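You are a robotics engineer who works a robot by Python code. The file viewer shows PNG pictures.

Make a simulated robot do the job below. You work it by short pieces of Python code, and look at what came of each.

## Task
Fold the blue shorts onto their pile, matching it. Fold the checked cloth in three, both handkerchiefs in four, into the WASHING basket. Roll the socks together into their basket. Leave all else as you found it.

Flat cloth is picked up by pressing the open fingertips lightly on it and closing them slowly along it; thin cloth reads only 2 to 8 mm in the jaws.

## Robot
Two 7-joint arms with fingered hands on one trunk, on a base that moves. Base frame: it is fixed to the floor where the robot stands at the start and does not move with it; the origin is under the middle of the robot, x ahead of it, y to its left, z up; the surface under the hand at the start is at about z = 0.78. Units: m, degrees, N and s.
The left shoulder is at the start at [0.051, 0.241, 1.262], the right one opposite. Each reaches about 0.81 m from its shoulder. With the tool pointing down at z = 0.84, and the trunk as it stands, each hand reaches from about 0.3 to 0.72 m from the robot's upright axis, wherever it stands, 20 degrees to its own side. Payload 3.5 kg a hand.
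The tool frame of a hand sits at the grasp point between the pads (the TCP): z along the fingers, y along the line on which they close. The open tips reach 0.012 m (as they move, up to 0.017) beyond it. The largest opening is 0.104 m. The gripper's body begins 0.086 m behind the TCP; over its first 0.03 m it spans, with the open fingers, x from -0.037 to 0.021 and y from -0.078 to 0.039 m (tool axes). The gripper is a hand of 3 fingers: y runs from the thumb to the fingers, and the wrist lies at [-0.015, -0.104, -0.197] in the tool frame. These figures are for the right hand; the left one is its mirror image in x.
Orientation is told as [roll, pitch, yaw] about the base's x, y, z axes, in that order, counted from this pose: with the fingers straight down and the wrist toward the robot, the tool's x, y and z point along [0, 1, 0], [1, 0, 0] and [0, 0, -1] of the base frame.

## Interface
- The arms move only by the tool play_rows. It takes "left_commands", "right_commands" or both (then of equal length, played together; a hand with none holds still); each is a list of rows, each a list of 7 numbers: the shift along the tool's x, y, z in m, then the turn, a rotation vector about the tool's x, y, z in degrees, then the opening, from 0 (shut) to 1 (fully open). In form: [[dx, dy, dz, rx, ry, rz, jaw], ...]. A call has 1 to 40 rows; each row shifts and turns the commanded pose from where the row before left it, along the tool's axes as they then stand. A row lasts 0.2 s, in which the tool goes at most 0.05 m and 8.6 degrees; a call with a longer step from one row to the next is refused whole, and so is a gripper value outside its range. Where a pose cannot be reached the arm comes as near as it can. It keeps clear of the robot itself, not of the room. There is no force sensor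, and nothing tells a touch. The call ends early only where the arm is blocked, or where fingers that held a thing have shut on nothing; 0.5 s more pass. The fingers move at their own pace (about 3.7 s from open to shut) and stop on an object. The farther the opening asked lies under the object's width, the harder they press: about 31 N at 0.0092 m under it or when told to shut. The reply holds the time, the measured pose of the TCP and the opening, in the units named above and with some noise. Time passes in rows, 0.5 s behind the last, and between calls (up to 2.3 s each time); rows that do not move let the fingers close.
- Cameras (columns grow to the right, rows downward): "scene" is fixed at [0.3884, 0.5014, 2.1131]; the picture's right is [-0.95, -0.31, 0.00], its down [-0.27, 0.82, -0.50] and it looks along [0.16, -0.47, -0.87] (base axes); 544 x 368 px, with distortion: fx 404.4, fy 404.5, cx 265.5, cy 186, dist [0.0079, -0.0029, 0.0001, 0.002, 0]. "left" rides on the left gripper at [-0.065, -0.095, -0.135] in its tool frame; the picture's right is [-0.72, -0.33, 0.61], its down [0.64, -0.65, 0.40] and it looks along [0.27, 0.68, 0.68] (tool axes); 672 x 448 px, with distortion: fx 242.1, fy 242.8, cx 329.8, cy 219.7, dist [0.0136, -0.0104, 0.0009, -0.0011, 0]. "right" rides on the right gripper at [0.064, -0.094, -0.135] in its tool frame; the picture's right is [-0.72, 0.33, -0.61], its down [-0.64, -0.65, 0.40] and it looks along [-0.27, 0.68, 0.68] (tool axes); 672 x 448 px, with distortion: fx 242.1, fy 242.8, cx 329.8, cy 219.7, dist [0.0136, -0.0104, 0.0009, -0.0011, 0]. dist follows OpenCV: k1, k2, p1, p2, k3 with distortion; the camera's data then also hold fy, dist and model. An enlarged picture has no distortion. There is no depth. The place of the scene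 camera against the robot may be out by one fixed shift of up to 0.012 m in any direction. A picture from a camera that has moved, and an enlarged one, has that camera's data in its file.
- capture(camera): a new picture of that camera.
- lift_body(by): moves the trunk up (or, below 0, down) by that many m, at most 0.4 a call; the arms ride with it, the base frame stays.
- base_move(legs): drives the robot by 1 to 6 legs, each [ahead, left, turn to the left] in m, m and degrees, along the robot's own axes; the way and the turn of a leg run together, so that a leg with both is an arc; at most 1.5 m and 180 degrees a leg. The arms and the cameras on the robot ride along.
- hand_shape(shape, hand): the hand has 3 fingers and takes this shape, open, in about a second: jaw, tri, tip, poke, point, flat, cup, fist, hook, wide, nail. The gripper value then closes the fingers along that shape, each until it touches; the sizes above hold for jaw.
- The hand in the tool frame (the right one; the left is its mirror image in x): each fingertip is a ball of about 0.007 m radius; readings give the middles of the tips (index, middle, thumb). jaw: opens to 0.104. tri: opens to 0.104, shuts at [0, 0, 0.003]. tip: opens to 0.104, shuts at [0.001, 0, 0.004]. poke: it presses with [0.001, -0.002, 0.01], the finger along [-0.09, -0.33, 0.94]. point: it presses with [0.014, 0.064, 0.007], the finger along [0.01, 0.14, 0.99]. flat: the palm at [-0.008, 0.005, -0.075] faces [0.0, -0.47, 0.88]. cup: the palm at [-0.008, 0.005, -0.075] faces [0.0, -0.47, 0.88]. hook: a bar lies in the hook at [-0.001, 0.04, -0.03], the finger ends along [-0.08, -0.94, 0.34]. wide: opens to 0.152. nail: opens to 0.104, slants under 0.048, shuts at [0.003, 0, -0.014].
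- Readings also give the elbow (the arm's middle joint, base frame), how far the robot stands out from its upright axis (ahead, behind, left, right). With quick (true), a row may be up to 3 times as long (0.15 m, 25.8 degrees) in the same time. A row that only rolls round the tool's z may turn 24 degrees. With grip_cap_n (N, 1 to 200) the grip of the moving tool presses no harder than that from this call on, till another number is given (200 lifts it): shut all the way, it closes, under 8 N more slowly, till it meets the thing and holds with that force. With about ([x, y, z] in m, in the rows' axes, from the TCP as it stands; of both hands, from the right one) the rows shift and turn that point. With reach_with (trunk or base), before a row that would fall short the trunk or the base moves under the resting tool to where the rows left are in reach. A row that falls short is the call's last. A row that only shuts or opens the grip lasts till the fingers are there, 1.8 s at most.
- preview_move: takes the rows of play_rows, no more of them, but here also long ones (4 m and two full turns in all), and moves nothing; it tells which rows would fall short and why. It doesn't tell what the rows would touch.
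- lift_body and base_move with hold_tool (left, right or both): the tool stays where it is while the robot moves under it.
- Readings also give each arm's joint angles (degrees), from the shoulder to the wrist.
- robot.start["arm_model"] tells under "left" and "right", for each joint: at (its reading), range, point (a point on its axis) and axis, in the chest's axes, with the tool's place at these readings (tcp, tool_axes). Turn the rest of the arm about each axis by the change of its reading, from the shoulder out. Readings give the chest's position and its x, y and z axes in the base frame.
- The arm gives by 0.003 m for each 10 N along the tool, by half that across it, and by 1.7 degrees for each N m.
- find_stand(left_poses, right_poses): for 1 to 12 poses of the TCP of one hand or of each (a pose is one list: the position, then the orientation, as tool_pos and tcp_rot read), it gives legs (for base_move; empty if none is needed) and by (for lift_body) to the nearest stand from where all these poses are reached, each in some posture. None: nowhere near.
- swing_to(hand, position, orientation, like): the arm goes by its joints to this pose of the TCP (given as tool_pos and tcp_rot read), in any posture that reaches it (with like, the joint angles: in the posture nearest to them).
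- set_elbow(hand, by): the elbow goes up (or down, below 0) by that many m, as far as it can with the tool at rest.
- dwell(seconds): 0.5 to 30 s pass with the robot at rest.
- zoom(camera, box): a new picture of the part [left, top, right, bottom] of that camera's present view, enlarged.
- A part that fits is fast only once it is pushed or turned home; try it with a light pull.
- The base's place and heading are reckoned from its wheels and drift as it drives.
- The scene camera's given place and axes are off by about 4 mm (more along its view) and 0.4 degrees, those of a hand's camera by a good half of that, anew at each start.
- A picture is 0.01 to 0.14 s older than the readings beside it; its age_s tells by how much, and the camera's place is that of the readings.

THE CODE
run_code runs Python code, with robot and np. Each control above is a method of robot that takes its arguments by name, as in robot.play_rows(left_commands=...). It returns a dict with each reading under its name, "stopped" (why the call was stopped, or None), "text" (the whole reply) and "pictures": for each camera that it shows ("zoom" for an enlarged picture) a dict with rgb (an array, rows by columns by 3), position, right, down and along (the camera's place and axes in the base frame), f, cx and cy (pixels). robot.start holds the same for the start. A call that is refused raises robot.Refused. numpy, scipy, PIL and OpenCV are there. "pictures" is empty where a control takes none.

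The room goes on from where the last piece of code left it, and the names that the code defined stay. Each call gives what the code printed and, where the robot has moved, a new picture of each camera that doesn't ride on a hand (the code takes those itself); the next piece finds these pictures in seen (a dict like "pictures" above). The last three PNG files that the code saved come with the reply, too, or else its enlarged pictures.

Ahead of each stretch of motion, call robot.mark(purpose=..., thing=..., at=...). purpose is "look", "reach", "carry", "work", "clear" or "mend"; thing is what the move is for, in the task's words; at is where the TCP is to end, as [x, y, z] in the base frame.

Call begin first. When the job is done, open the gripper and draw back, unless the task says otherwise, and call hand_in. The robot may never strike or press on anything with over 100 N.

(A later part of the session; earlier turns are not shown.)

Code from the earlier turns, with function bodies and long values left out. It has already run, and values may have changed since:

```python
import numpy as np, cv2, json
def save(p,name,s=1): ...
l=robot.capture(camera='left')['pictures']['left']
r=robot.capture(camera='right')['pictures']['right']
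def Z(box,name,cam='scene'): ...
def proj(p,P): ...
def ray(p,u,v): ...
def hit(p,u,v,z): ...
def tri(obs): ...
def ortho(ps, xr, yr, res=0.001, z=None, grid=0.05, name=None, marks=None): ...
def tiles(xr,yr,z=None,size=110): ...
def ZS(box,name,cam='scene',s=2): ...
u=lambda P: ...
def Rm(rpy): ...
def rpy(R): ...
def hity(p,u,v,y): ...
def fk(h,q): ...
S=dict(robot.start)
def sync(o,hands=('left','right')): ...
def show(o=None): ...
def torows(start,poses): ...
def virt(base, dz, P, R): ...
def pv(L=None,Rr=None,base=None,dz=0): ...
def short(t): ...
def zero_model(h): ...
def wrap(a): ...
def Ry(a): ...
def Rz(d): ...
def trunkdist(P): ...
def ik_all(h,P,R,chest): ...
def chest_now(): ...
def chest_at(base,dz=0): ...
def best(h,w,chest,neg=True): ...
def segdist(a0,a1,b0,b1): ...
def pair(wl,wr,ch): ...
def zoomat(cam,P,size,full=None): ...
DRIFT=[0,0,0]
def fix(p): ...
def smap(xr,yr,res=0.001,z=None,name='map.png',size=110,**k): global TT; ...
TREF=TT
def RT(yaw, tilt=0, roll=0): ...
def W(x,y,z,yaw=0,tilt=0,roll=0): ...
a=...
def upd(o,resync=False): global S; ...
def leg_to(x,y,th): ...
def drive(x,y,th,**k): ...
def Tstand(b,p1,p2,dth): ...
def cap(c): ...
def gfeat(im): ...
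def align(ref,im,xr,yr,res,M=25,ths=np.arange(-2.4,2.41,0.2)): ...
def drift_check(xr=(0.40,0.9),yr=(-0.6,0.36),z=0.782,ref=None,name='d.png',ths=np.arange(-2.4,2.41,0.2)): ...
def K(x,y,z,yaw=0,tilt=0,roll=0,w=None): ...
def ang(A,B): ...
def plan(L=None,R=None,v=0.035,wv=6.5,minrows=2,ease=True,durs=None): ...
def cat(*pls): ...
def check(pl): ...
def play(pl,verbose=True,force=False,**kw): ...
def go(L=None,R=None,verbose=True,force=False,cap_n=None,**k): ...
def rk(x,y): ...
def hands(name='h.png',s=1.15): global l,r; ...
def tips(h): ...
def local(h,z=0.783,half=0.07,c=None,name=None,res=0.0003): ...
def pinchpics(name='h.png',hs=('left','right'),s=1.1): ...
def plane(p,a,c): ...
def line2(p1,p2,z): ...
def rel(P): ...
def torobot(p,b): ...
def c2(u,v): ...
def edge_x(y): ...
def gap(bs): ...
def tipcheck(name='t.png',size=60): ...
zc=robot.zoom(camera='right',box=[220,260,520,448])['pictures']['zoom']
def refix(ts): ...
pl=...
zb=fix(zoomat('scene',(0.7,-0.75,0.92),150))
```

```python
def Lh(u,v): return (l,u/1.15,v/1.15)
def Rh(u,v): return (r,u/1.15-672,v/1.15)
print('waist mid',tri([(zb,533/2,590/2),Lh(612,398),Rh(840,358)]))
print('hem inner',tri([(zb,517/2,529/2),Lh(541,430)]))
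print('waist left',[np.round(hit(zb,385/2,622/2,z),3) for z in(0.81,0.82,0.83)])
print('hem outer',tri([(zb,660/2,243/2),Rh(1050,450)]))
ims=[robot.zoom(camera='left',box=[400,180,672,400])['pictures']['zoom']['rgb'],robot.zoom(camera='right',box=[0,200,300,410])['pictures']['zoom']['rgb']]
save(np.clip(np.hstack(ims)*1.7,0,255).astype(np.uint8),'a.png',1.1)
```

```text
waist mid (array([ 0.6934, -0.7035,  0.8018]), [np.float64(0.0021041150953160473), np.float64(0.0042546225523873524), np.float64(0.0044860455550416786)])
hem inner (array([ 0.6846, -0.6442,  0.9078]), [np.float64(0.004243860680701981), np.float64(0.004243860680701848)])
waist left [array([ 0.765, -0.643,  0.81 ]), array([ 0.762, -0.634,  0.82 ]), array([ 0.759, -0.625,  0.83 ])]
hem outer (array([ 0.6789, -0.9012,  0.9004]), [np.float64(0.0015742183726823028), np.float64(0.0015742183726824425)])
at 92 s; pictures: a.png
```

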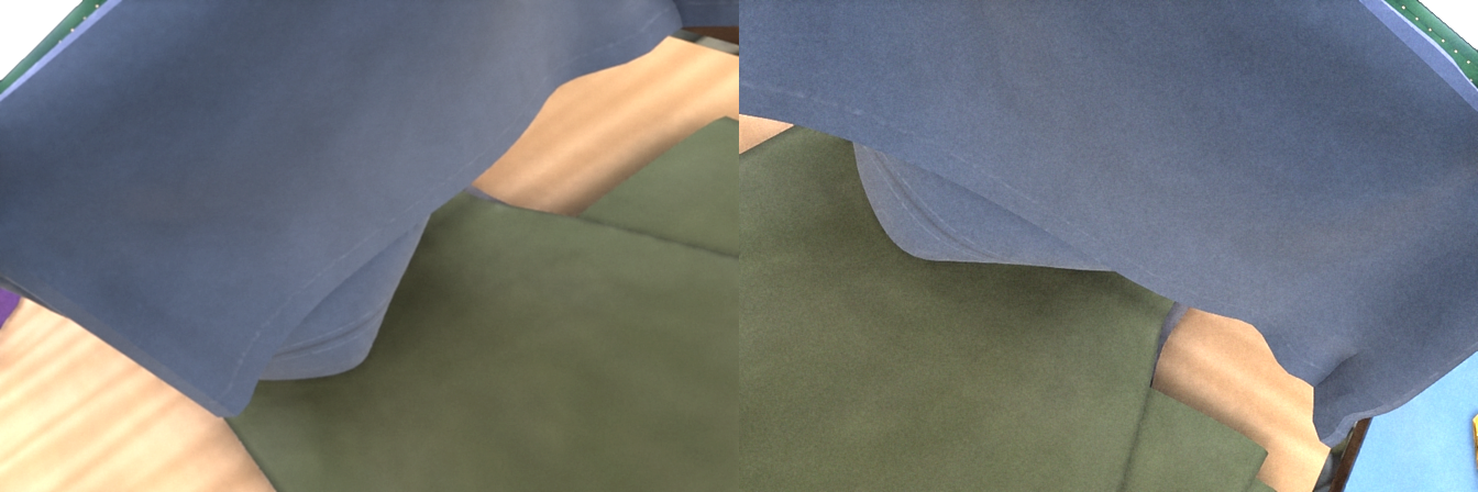

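```python
robot.mark(purpose='carry',thing='blue shorts: lay them on the pile',at=[0.52,-0.646,0.83])
pl=plan([K(0.785,-0.648,1.092,-10,24),K(0.775,-0.648,1.07,-10,24),K(0.735,-0.647,1.04,-9,25),K(0.70,-0.646,1.008,-8,26)],
        [K(0.776,-0.848,1.092,-2,24),K(0.766,-0.848,1.07,-2,24),K(0.726,-0.847,1.04,-2,25),K(0.691,-0.846,1.008,-2,26)],v=0.014)
print(check(pl)); o=play(pl)
hands()
zb=fix(zoomat('scene',(0.7,-0.72,0.88),130)); save(zb,'b.png',2)
```

```text
(15, 'every row is in reach')
t 95.5 base [0.1207, -0.5518, -3.9] chest [0.1507, -0.5519, 1.2625]
left [0.7004, -0.6469, 1.007] [0.2, -26.2, -8.1] w 0.0049 err [ 0.4 -0.9 -1. ] q [67.0, 4.7, -78.9, 86.2, 0.5, -78.0, 76.9] el [0.456, -0.336, 1.123]
right [0.6917, -0.846, 1.0067] [0.2, -25.7, -2.1] w 0.0038 err [ 0.7  0.  -1.3] q [49.3, 52.2, -54.7, 109.3, 13.3, -54.4, 60.6] el [0.291, -1.027, 1.127]
at 96 s; pictures: scene, h.png, b.png
```

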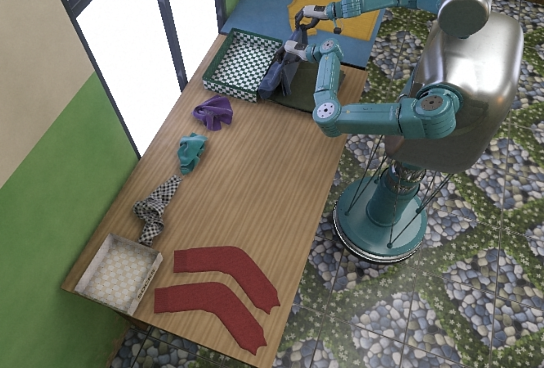

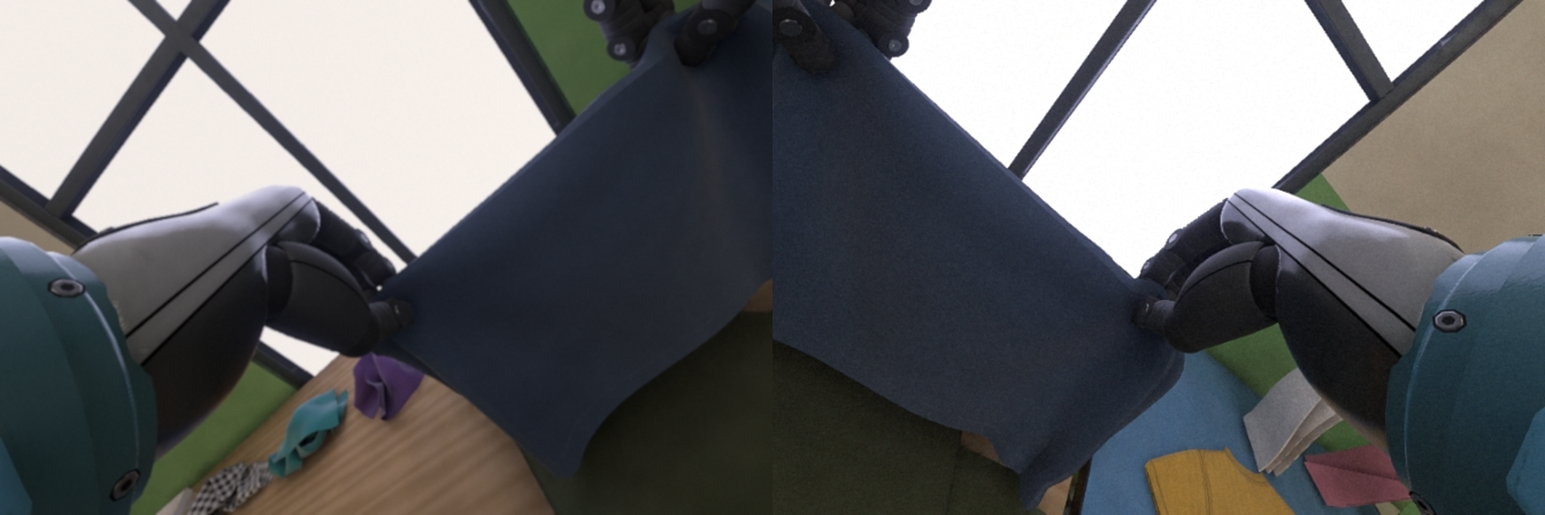

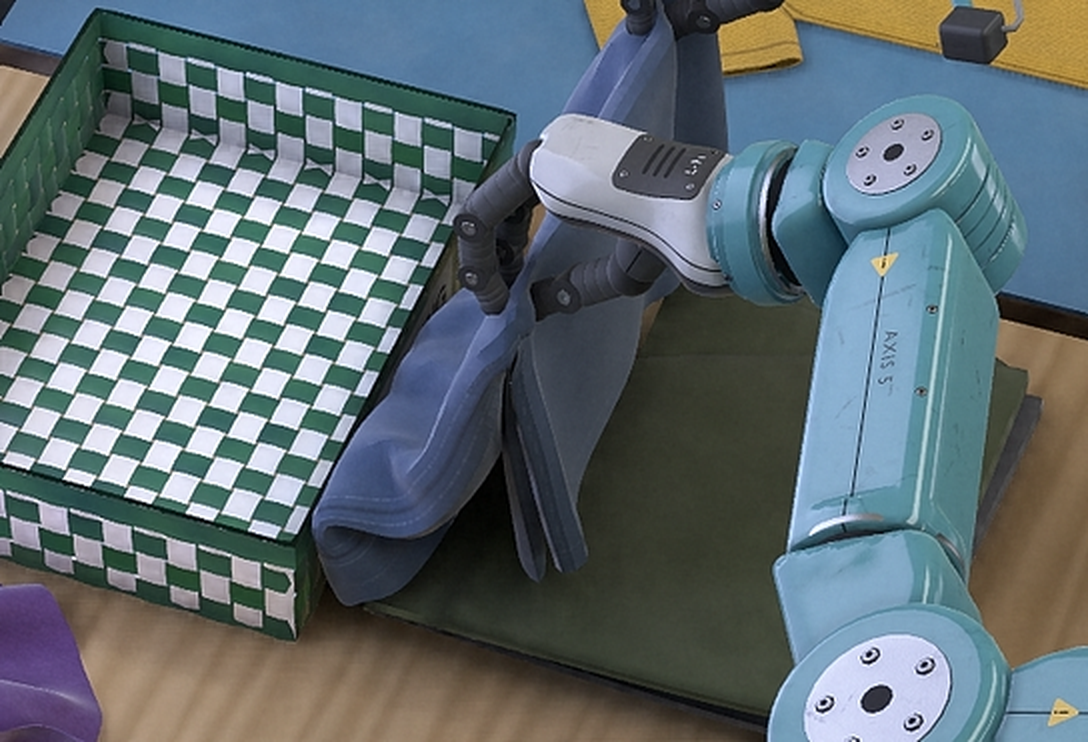

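```python
print('hem inner',tri([(zb,583/2,570/2),Lh(575,476)]))
print('hem outer',np.round(hit(r,1030/1.15-672,508/1.15,0.82),3))
pl=plan([K(0.665,-0.645,0.988,-8,26),K(0.625,-0.644,0.955,-8,26),K(0.575,-0.643,0.90,-8,26)],
        [K(0.656,-0.845,0.988,-2,26),K(0.616,-0.844,0.955,-2,26),K(0.565,-0.843,0.90,-2,26)],v=0.016)
print(check(pl)); o=play(pl)
hands()
zb=fix(zoomat('scene',(0.65,-0.72,0.85),130)); save(zb,'b.png',2)
```

```text
hem inner (array([ 0.6646, -0.6529,  0.8305]), [np.float64(0.0005690163989373341), np.float64(0.000569016398937097)])
hem outer [ 0.662 -0.901  0.82 ]
(12, 'every row is in reach')
t 99.1 base [0.1207, -0.5518, -3.9] chest [0.1505, -0.5519, 1.263]
left [0.5749, -0.6436, 0.8991] [0.2, -26.1, -8.0] w 0.0049 err [-0.1 -0.6 -0.9] q [51.9, 6.1, -92.1, 97.2, -16.4, -88.2, 89.8] el [0.408, -0.325, 1.054]
right [0.5655, -0.8429, 0.8984] [0.2, -25.7, -2.0] w 0.0038 err [ 0.5  0.1 -1.6] q [21.7, 60.6, -55.4, 122.0, -17.7, -52.0, 83.1] el [0.2, -1.048, 1.105]
at 99 s; pictures: scene, h.png, b.png
```

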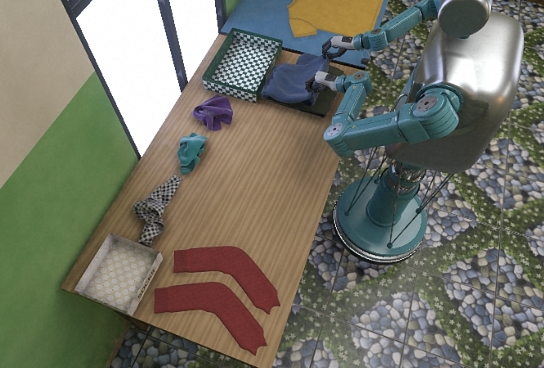

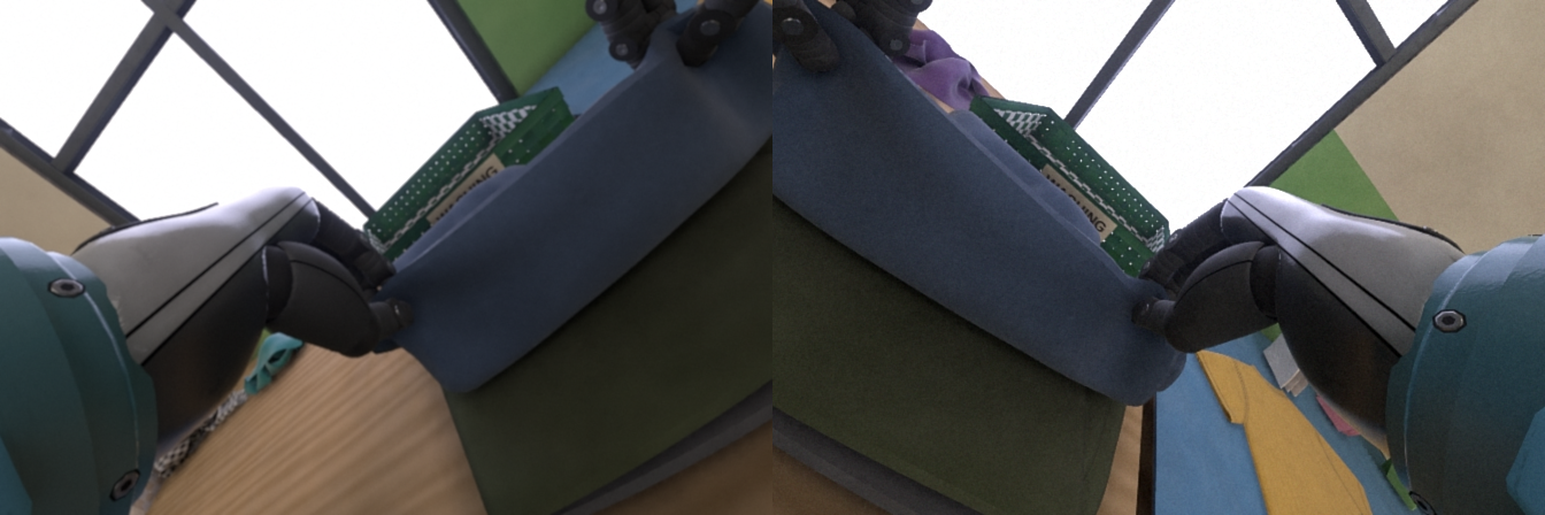

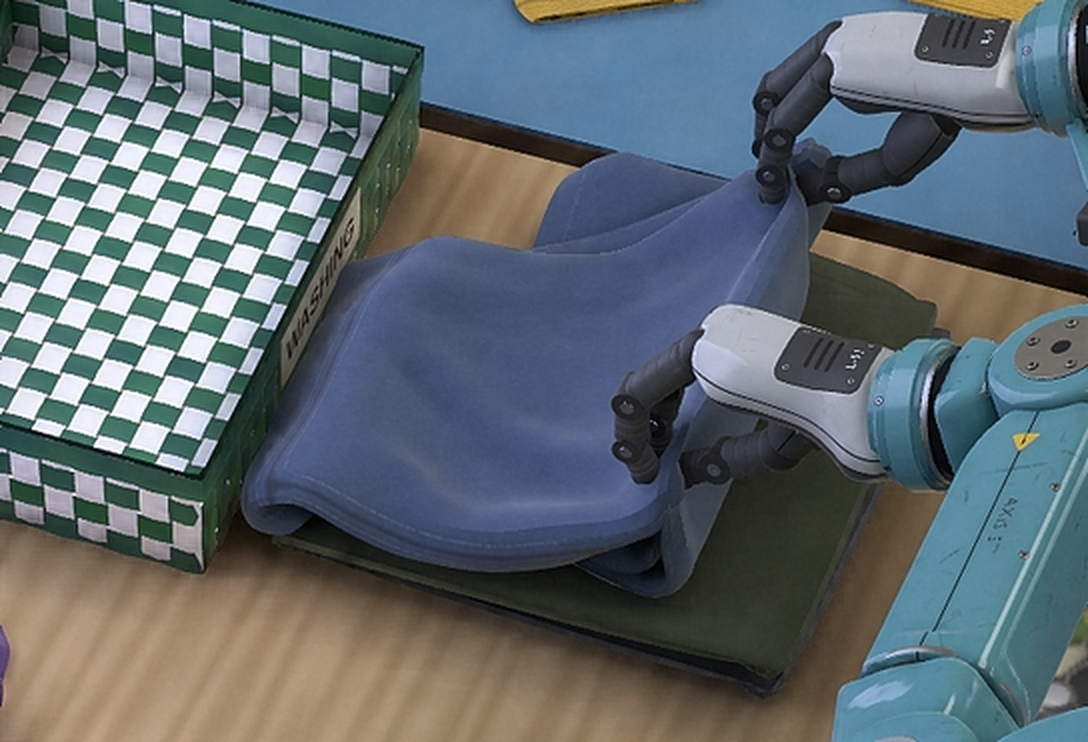

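```python
pl=plan([K(0.512,-0.642,0.882,-10,22)],[K(0.502,-0.842,0.882,-2,22)],v=0.012)
print(check(pl)); o=play(pl)
zb=fix(zoomat('scene',(0.65,-0.72,0.82),120)); save(zb,'b.png',2)
hands()
```

```text
(7, 'every row is in reach')
t 101.1 base [0.1207, -0.5518, -3.9] chest [0.1505, -0.5519, 1.2633]
left [0.5127, -0.6423, 0.8814] [-0.1, -22.2, -10.0] w 0.0049 err [ 0.7 -0.3 -0.6] q [47.5, 6.6, -95.3, 104.0, -17.5, -93.4, 89.8] el [0.39, -0.321, 1.037]
right [0.5021, -0.842, 0.8804] [0.0, -22.4, -2.1] w 0.0038 err [ 0.1  0.  -1.6] q [12.4, 65.5, -55.8, 129.0, -23.6, -55.5, 88.0] el [0.17, -1.06, 1.118]
at 101 s; pictures: scene, b.png, h.png
```

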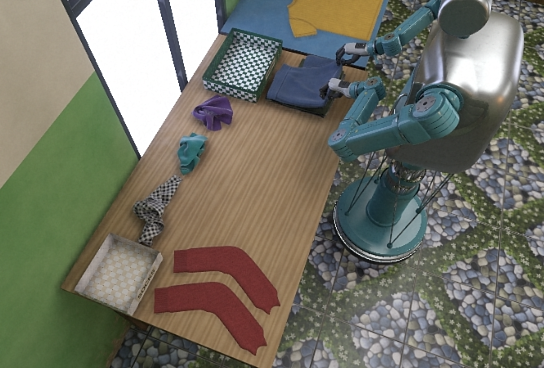

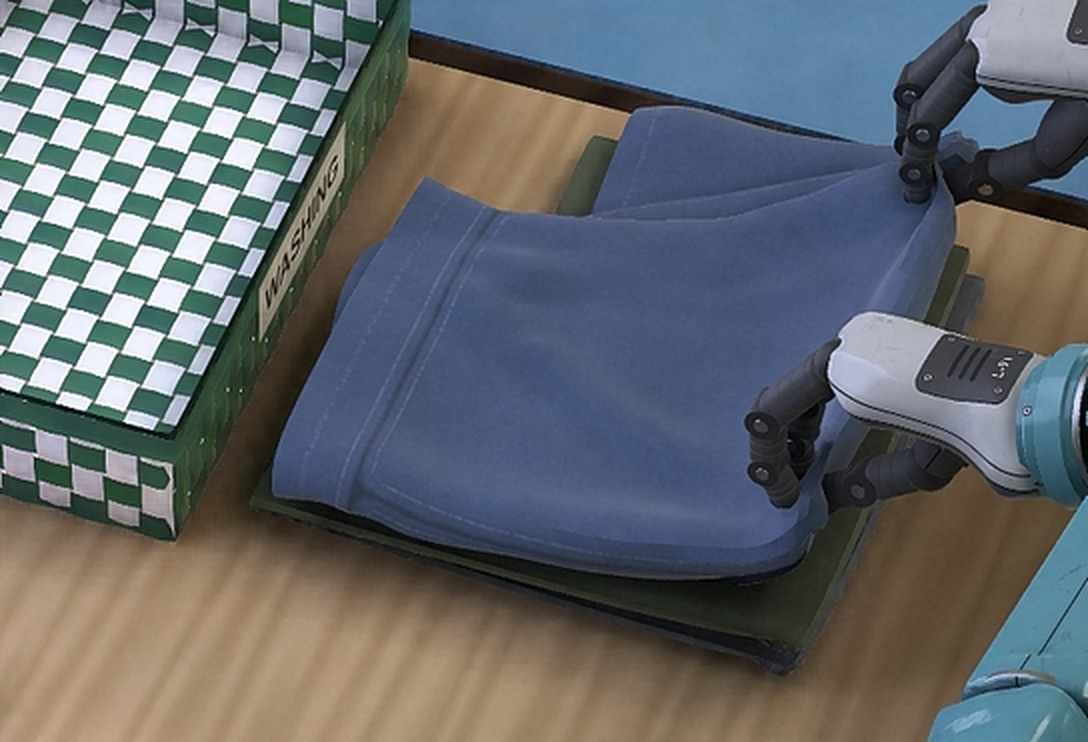

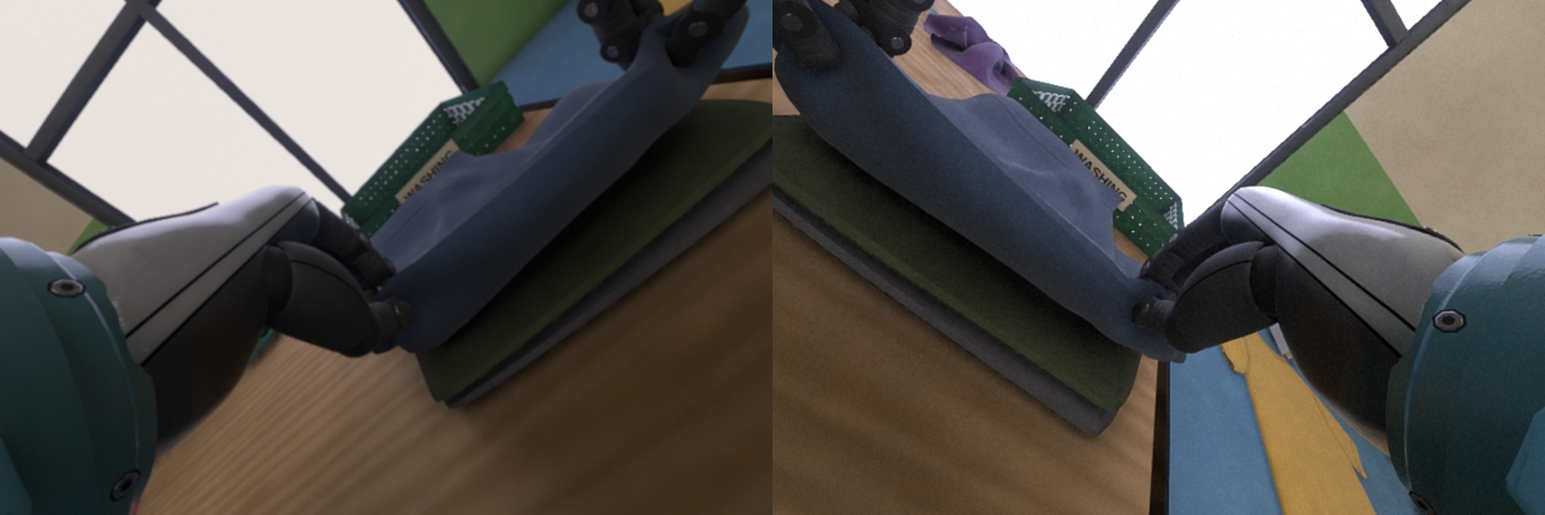

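```python
pl=plan([K(0.502,-0.642,0.85,-10,22),K(0.500,-0.642,0.828,-10,22)],[K(0.492,-0.842,0.85,-2,22),K(0.490,-0.842,0.828,-2,22)],v=0.012)
print(check(pl)); o=play(pl,verbose=False)
robot.mark(purpose='clear',thing='blue shorts',at=[0.52,-0.62,0.93])
pl=plan([K(0.498,-0.642,0.831,-10,20,w=0.032),K(0.498,-0.640,0.86,-10,14,w=0.042),K(0.53,-0.58,0.94,-10,5,w=0.05)],[K(0.488,-0.842,0.831,-2,20,w=0.032),K(0.488,-0.84,0.86,-2,14,w=0.042),K(0.52,-0.80,0.94,-2,5,w=0.05)],v=[0.02,0.02,0.03])
print(check(pl)); o=play(pl)
zb=fix(zoomat('scene',(0.63,-0.75,0.82),110)); save(zb,'b.png',2)
hands()
```

```text
(7, 'every row is in reach')
(13, 'every row is in reach')
t 106.4 base [0.1207, -0.5518, -3.9] chest [0.1503, -0.5519, 1.2633]
left [0.5303, -0.5801, 0.9396] [0.0, -4.9, -10.2] w 0.049 err [ 0.3 -0.1 -0.4] q [54.7, 16.8, -79.2, 117.6, 11.9, -98.2, 77.4] el [0.421, -0.269, 1.074]
right [0.5202, -0.8, 0.9391] [0.3, -5.0, -1.9] w 0.0487 err [ 0.2  0.  -0.9] q [35.2, 57.9, -54.6, 133.9, 19.5, -76.3, 65.4] el [0.241, -1.043, 1.114]
at 106 s; pictures: scene, b.png, h.png
```

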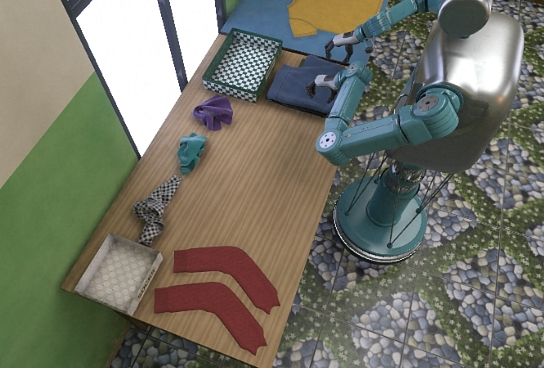

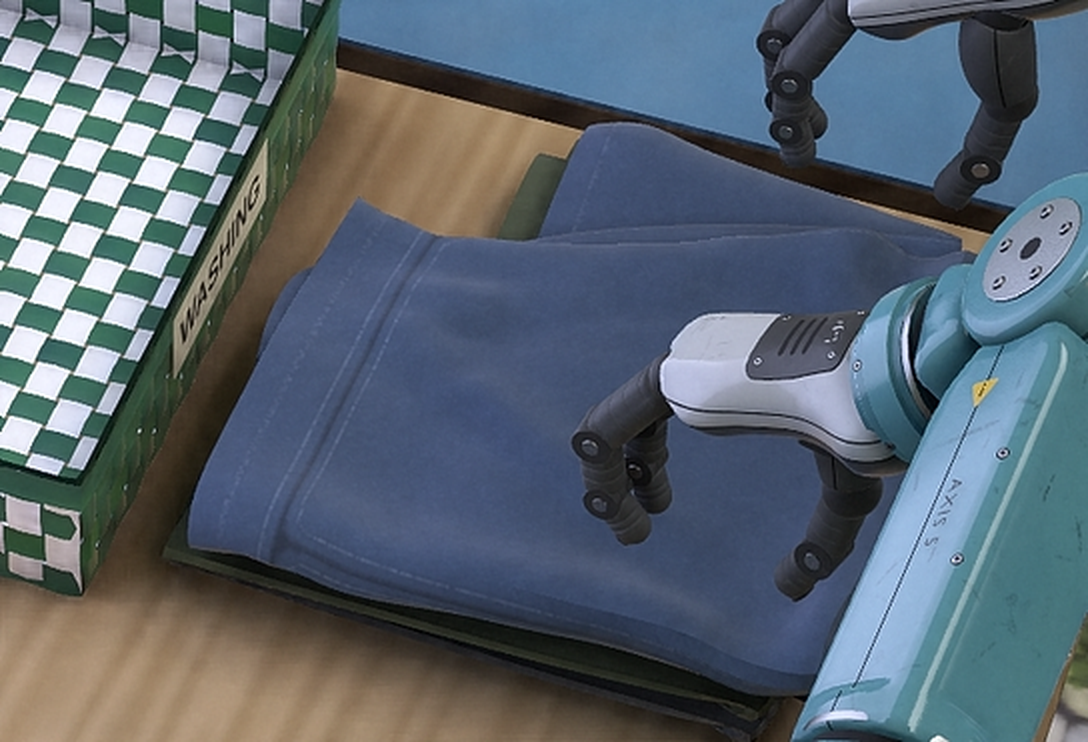

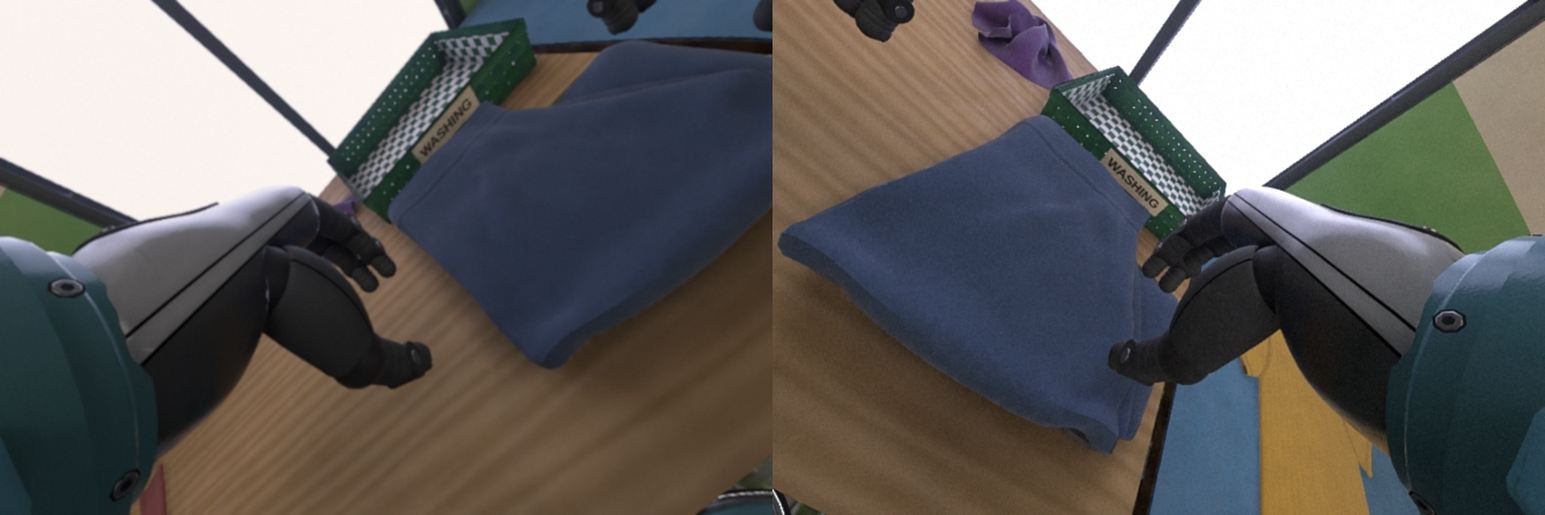

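```python
zk=fix(zoomat('scene',(0.99,-0.025,0.79),112)); save(zk,'a.png',2.2)
smap((0.88,1.11),(-0.2,0.15),0.00027,0.79,'b.png',size=70,grid=0.025);
smap((0.84,1.08),(-0.62,-0.16),0.00033,0.79,'c.png',size=70,grid=0.025);
```

```text
at 106 s; pictures: a.png, b.png, c.png
```

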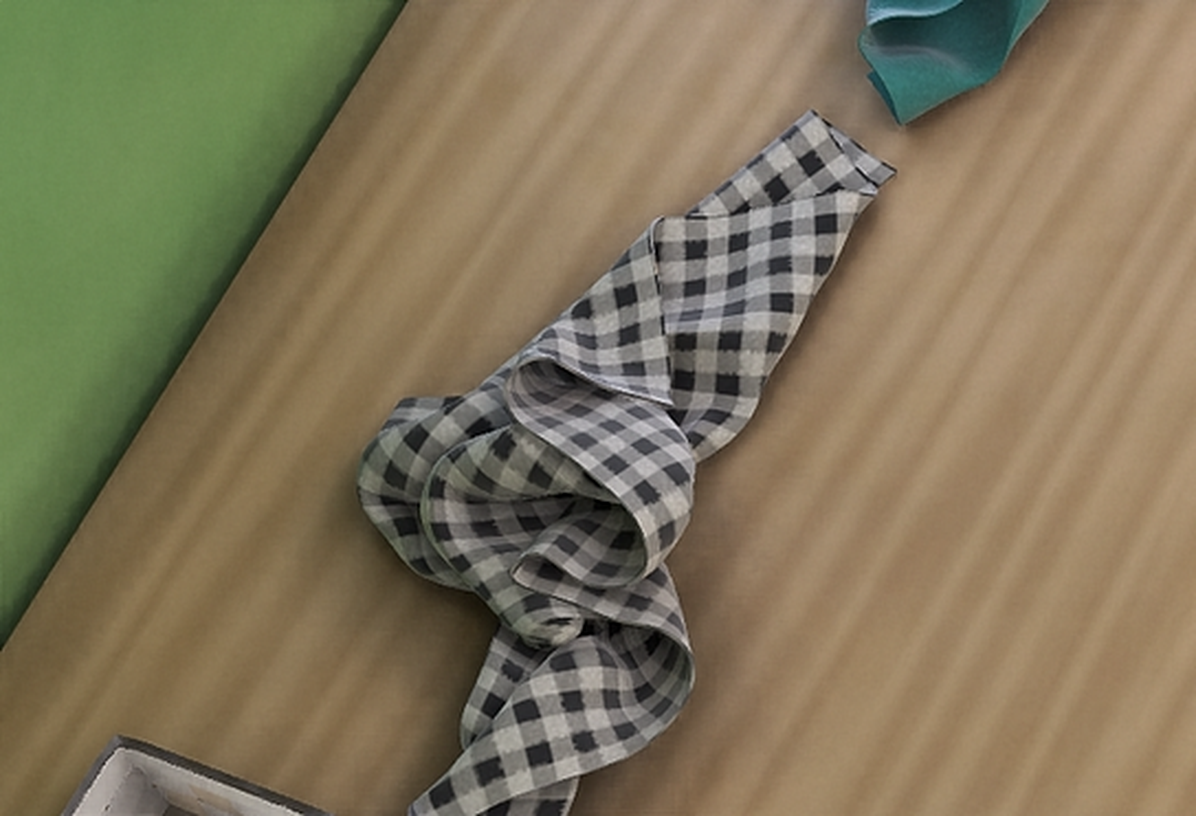

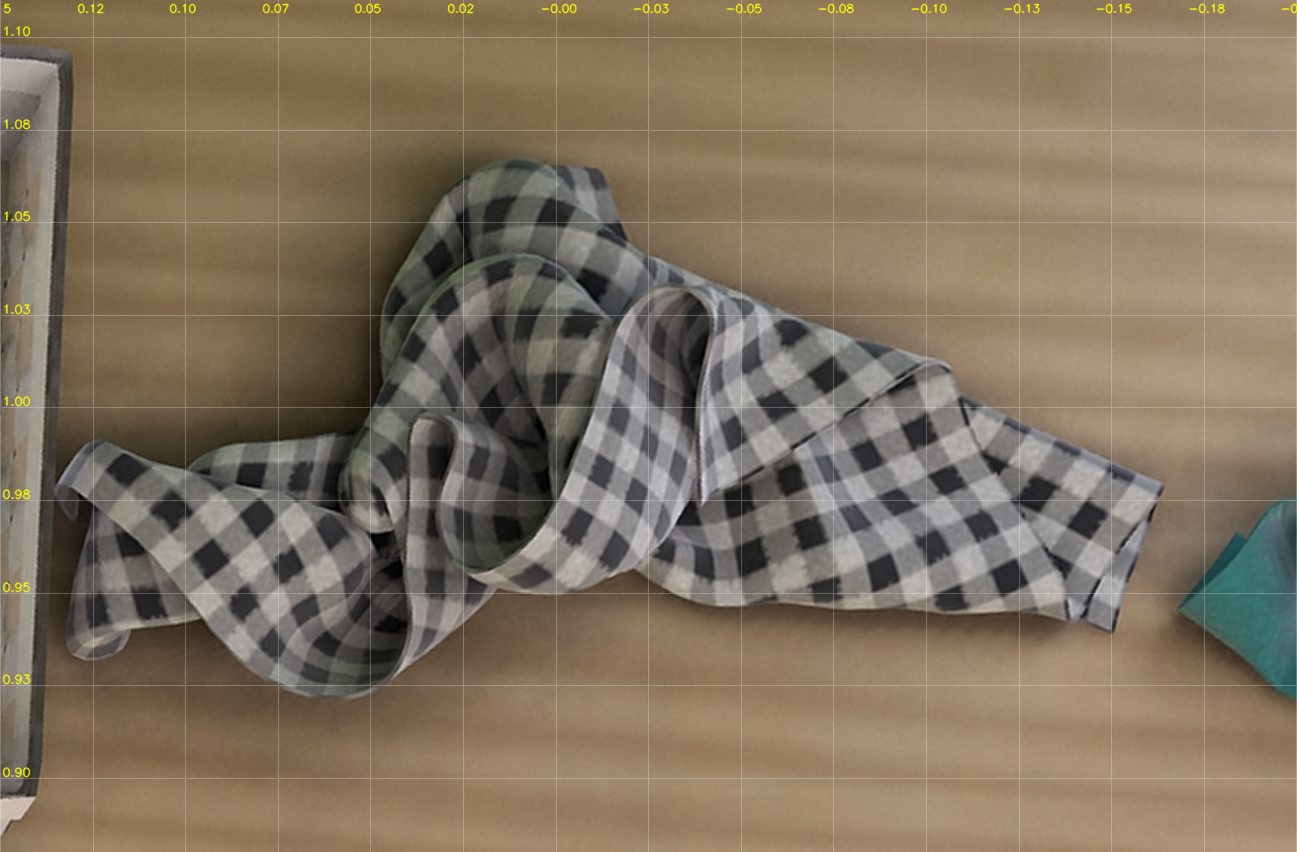

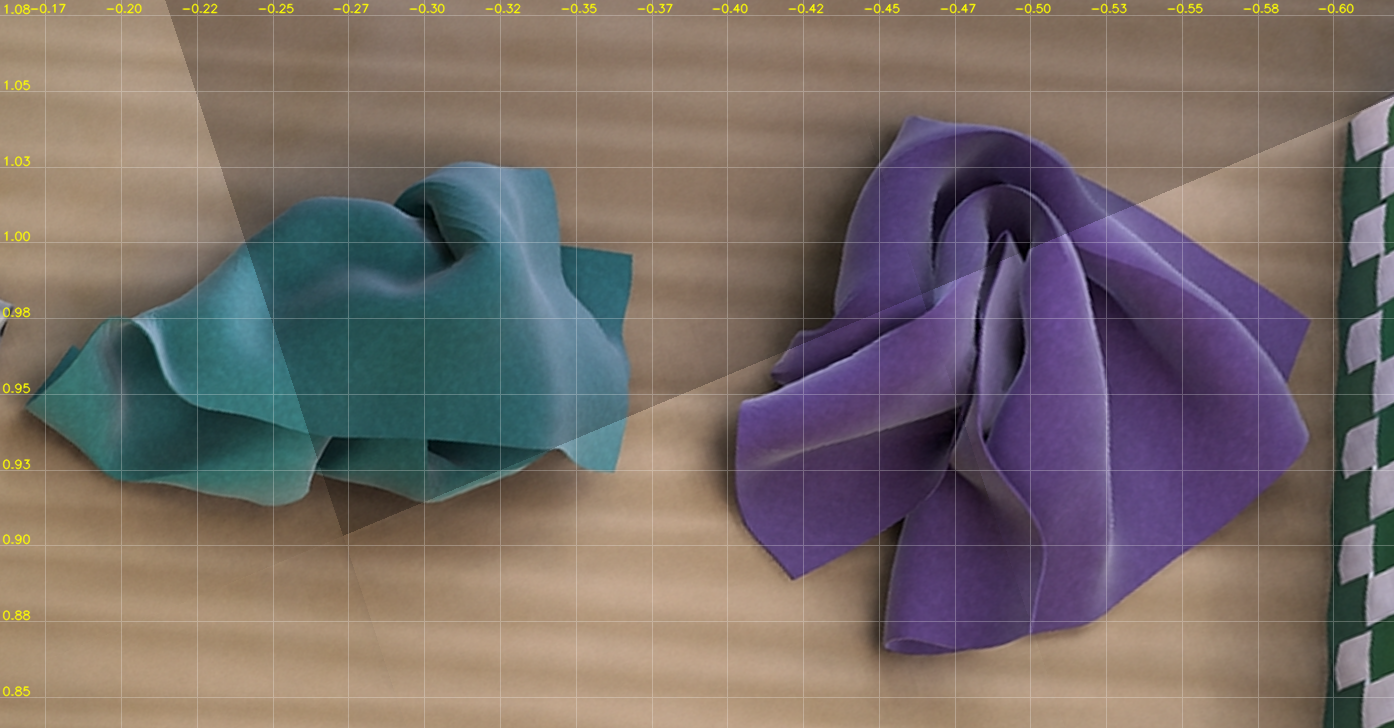

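```python
robot.mark(purpose='reach',thing='checked cloth',at=[0.975,-0.04,0.83])
pl=plan([K(0.68,-0.46,1.10,-14,15,w=0.045)],[K(0.66,-0.76,1.10,6,15,w=0.045)],v=0.04)
print(check(pl)); o=play(pl,verbose=False)
o=upd(robot.lift_body(by=-0.14),True); show(); print(S['chest axes'],S['stands out'],S['trunk travel left (down, up)'])
zb=fix(robot.zoom(camera='scene',box=[290,60,490,270])['pictures']['zoom']); save(zb,'b.png',2)
```

```text
(8, 'every row is in reach')
t 110.8 base [0.1207, -0.5518, -3.9] chest [0.1918, -0.5547, 1.1237]
left [0.6801, -0.4605, 0.9608] [0.0, -15.2, -14.0] w 0.0455 err [0. 0. 0.] q [59.5, 28.7, -38.9, 124.6, 24.9, -95.9, 42.6] el [0.455, -0.203, 0.953]
right [0.6595, -0.7607, 0.9602] [0.1, -14.9, 6.1] w 0.0449 err [0. 0. 0.] q [56.0, 35.4, -32.8, 125.9, 30.5, -92.2, 39.0] el [0.378, -0.971, 0.954]
[[0.9769, -0.0686, -0.2025], [0.0701, 0.9975, 0.0], [0.202, -0.0142, 0.9793]] [0.61, 0.24, 0.44, 0.48] [-0.217, 0.537]
at 111 s; pictures: scene, b.png
```

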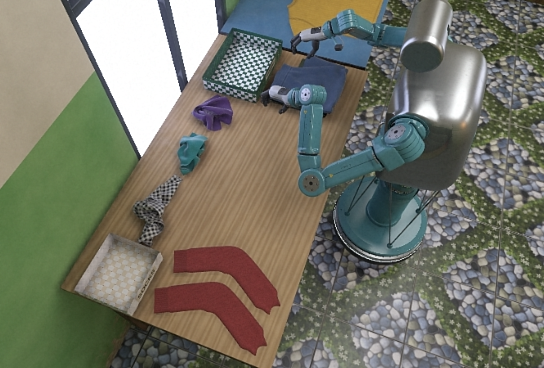

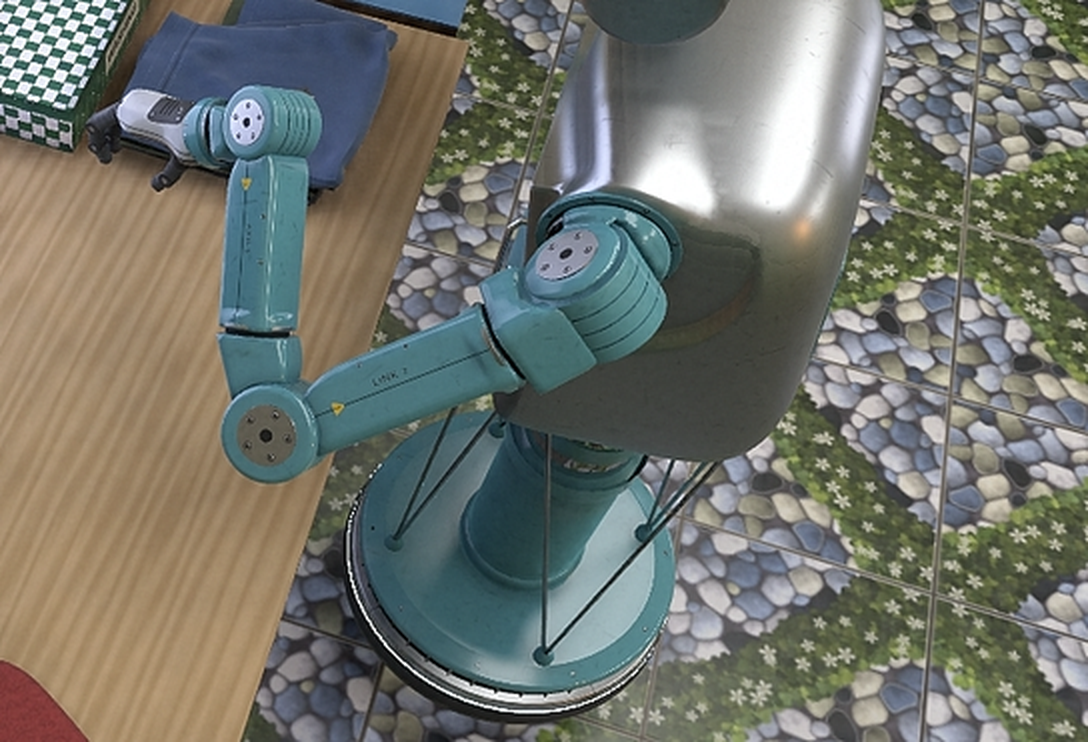

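```python
o=drive(0.205,0.03,0)
D0=list(DRIFT); DRIFT[:]=[0,0,0]
drift_check((0.38,0.9),(-0.6,0.36),z=0.782)
DRIFT[:]=D0
hands()
smap((0.42,0.85),(-1.0,-0.55),0.0005,0.82,'a.png',grid=0.025);
```

```text
t 114.4 base [0.203, 0.0183, -0.2] chest [0.2747, 0.0225, 1.1234]
left [0.7551, 0.1512, 0.9589] [0.0, -15.1, -10.0] w 0.0455 err [0. 0. 0.] q [59.4, 28.8, -39.0, 124.6, 24.9, -95.8, 42.6] el [0.511, 0.392, 0.952]
right [0.756, -0.1498, 0.9594] [0.1, -15.0, 10.1] w 0.0449 err [0. 0. 0.] q [56.0, 35.3, -32.9, 125.8, 30.4, -92.1, 39.0] el [0.49, -0.38, 0.954]
left [3663.8801   -0.009     0.        0.4   ]
right [3009.1538   -0.004     0.004     0.2   ]
at 114 s; pictures: scene, d.png, h.png, a.png
```

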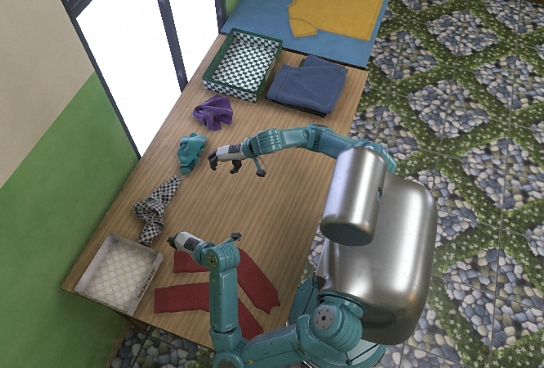

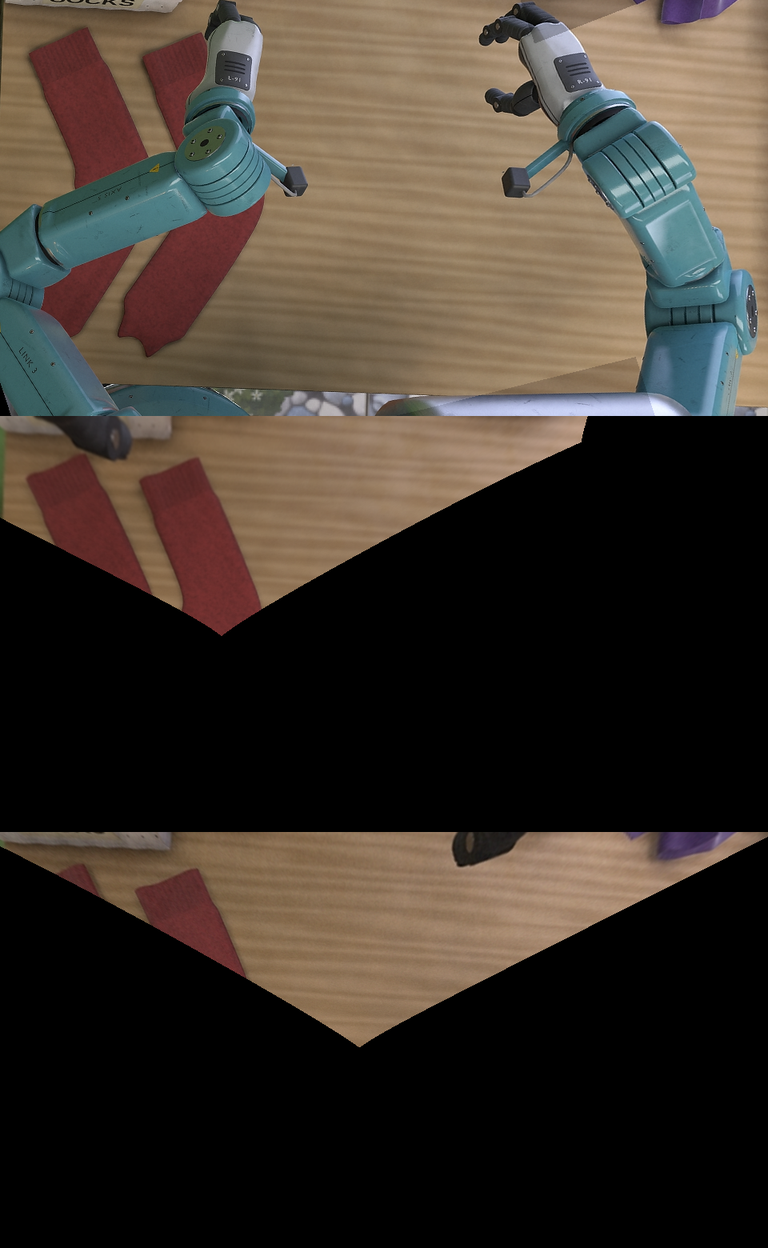

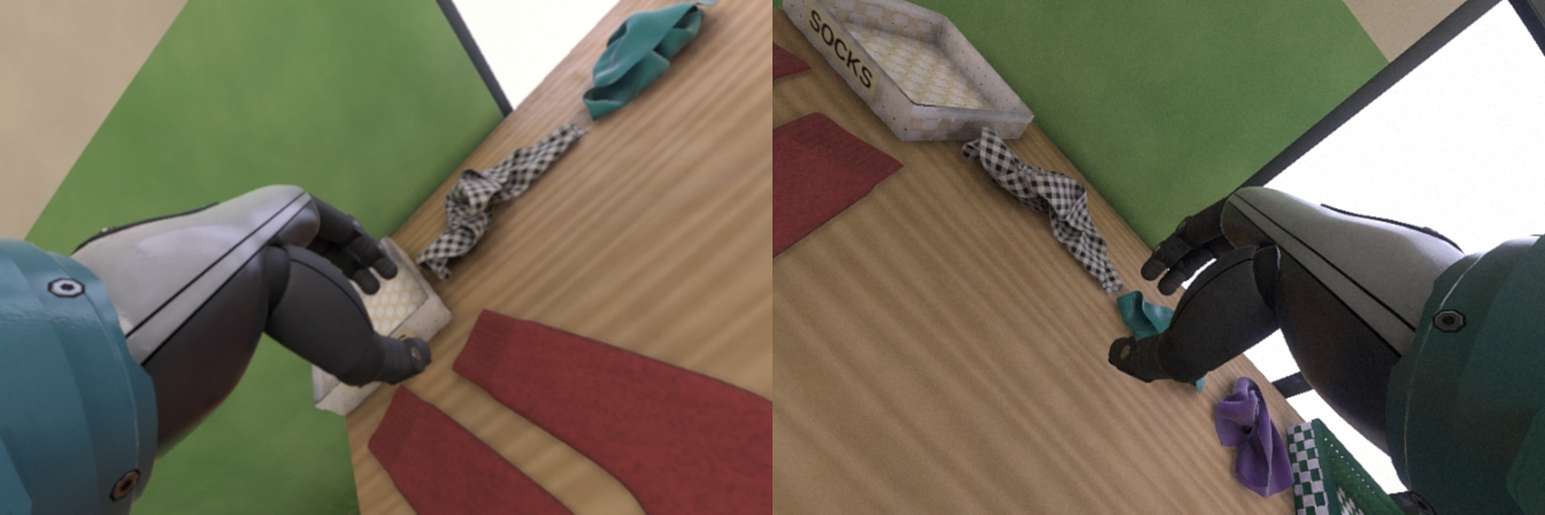

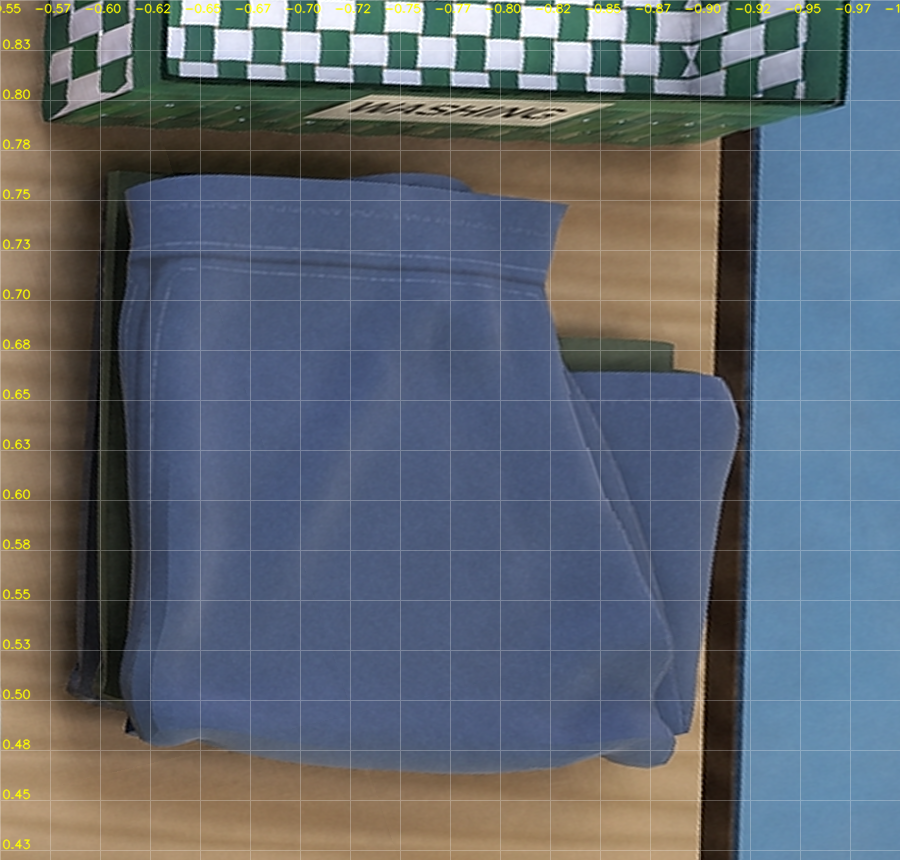

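```python
DRIFT[:]=[-0.006,0.002,0.3]
za=robot.zoom(camera='left',box=[345,100,525,250])['pictures']['zoom']; save(za,'a.png',2)
zc=robot.zoom(camera='right',box=[135,100,345,260])['pictures']['zoom']; save(zc,'c.png',2)
zb=fix(zoomat('scene',(0.985,-0.01,0.8),135)); save(zb,'b.png',2.4)
```

```text
at 114 s; pictures: a.png, c.png, b.png
```

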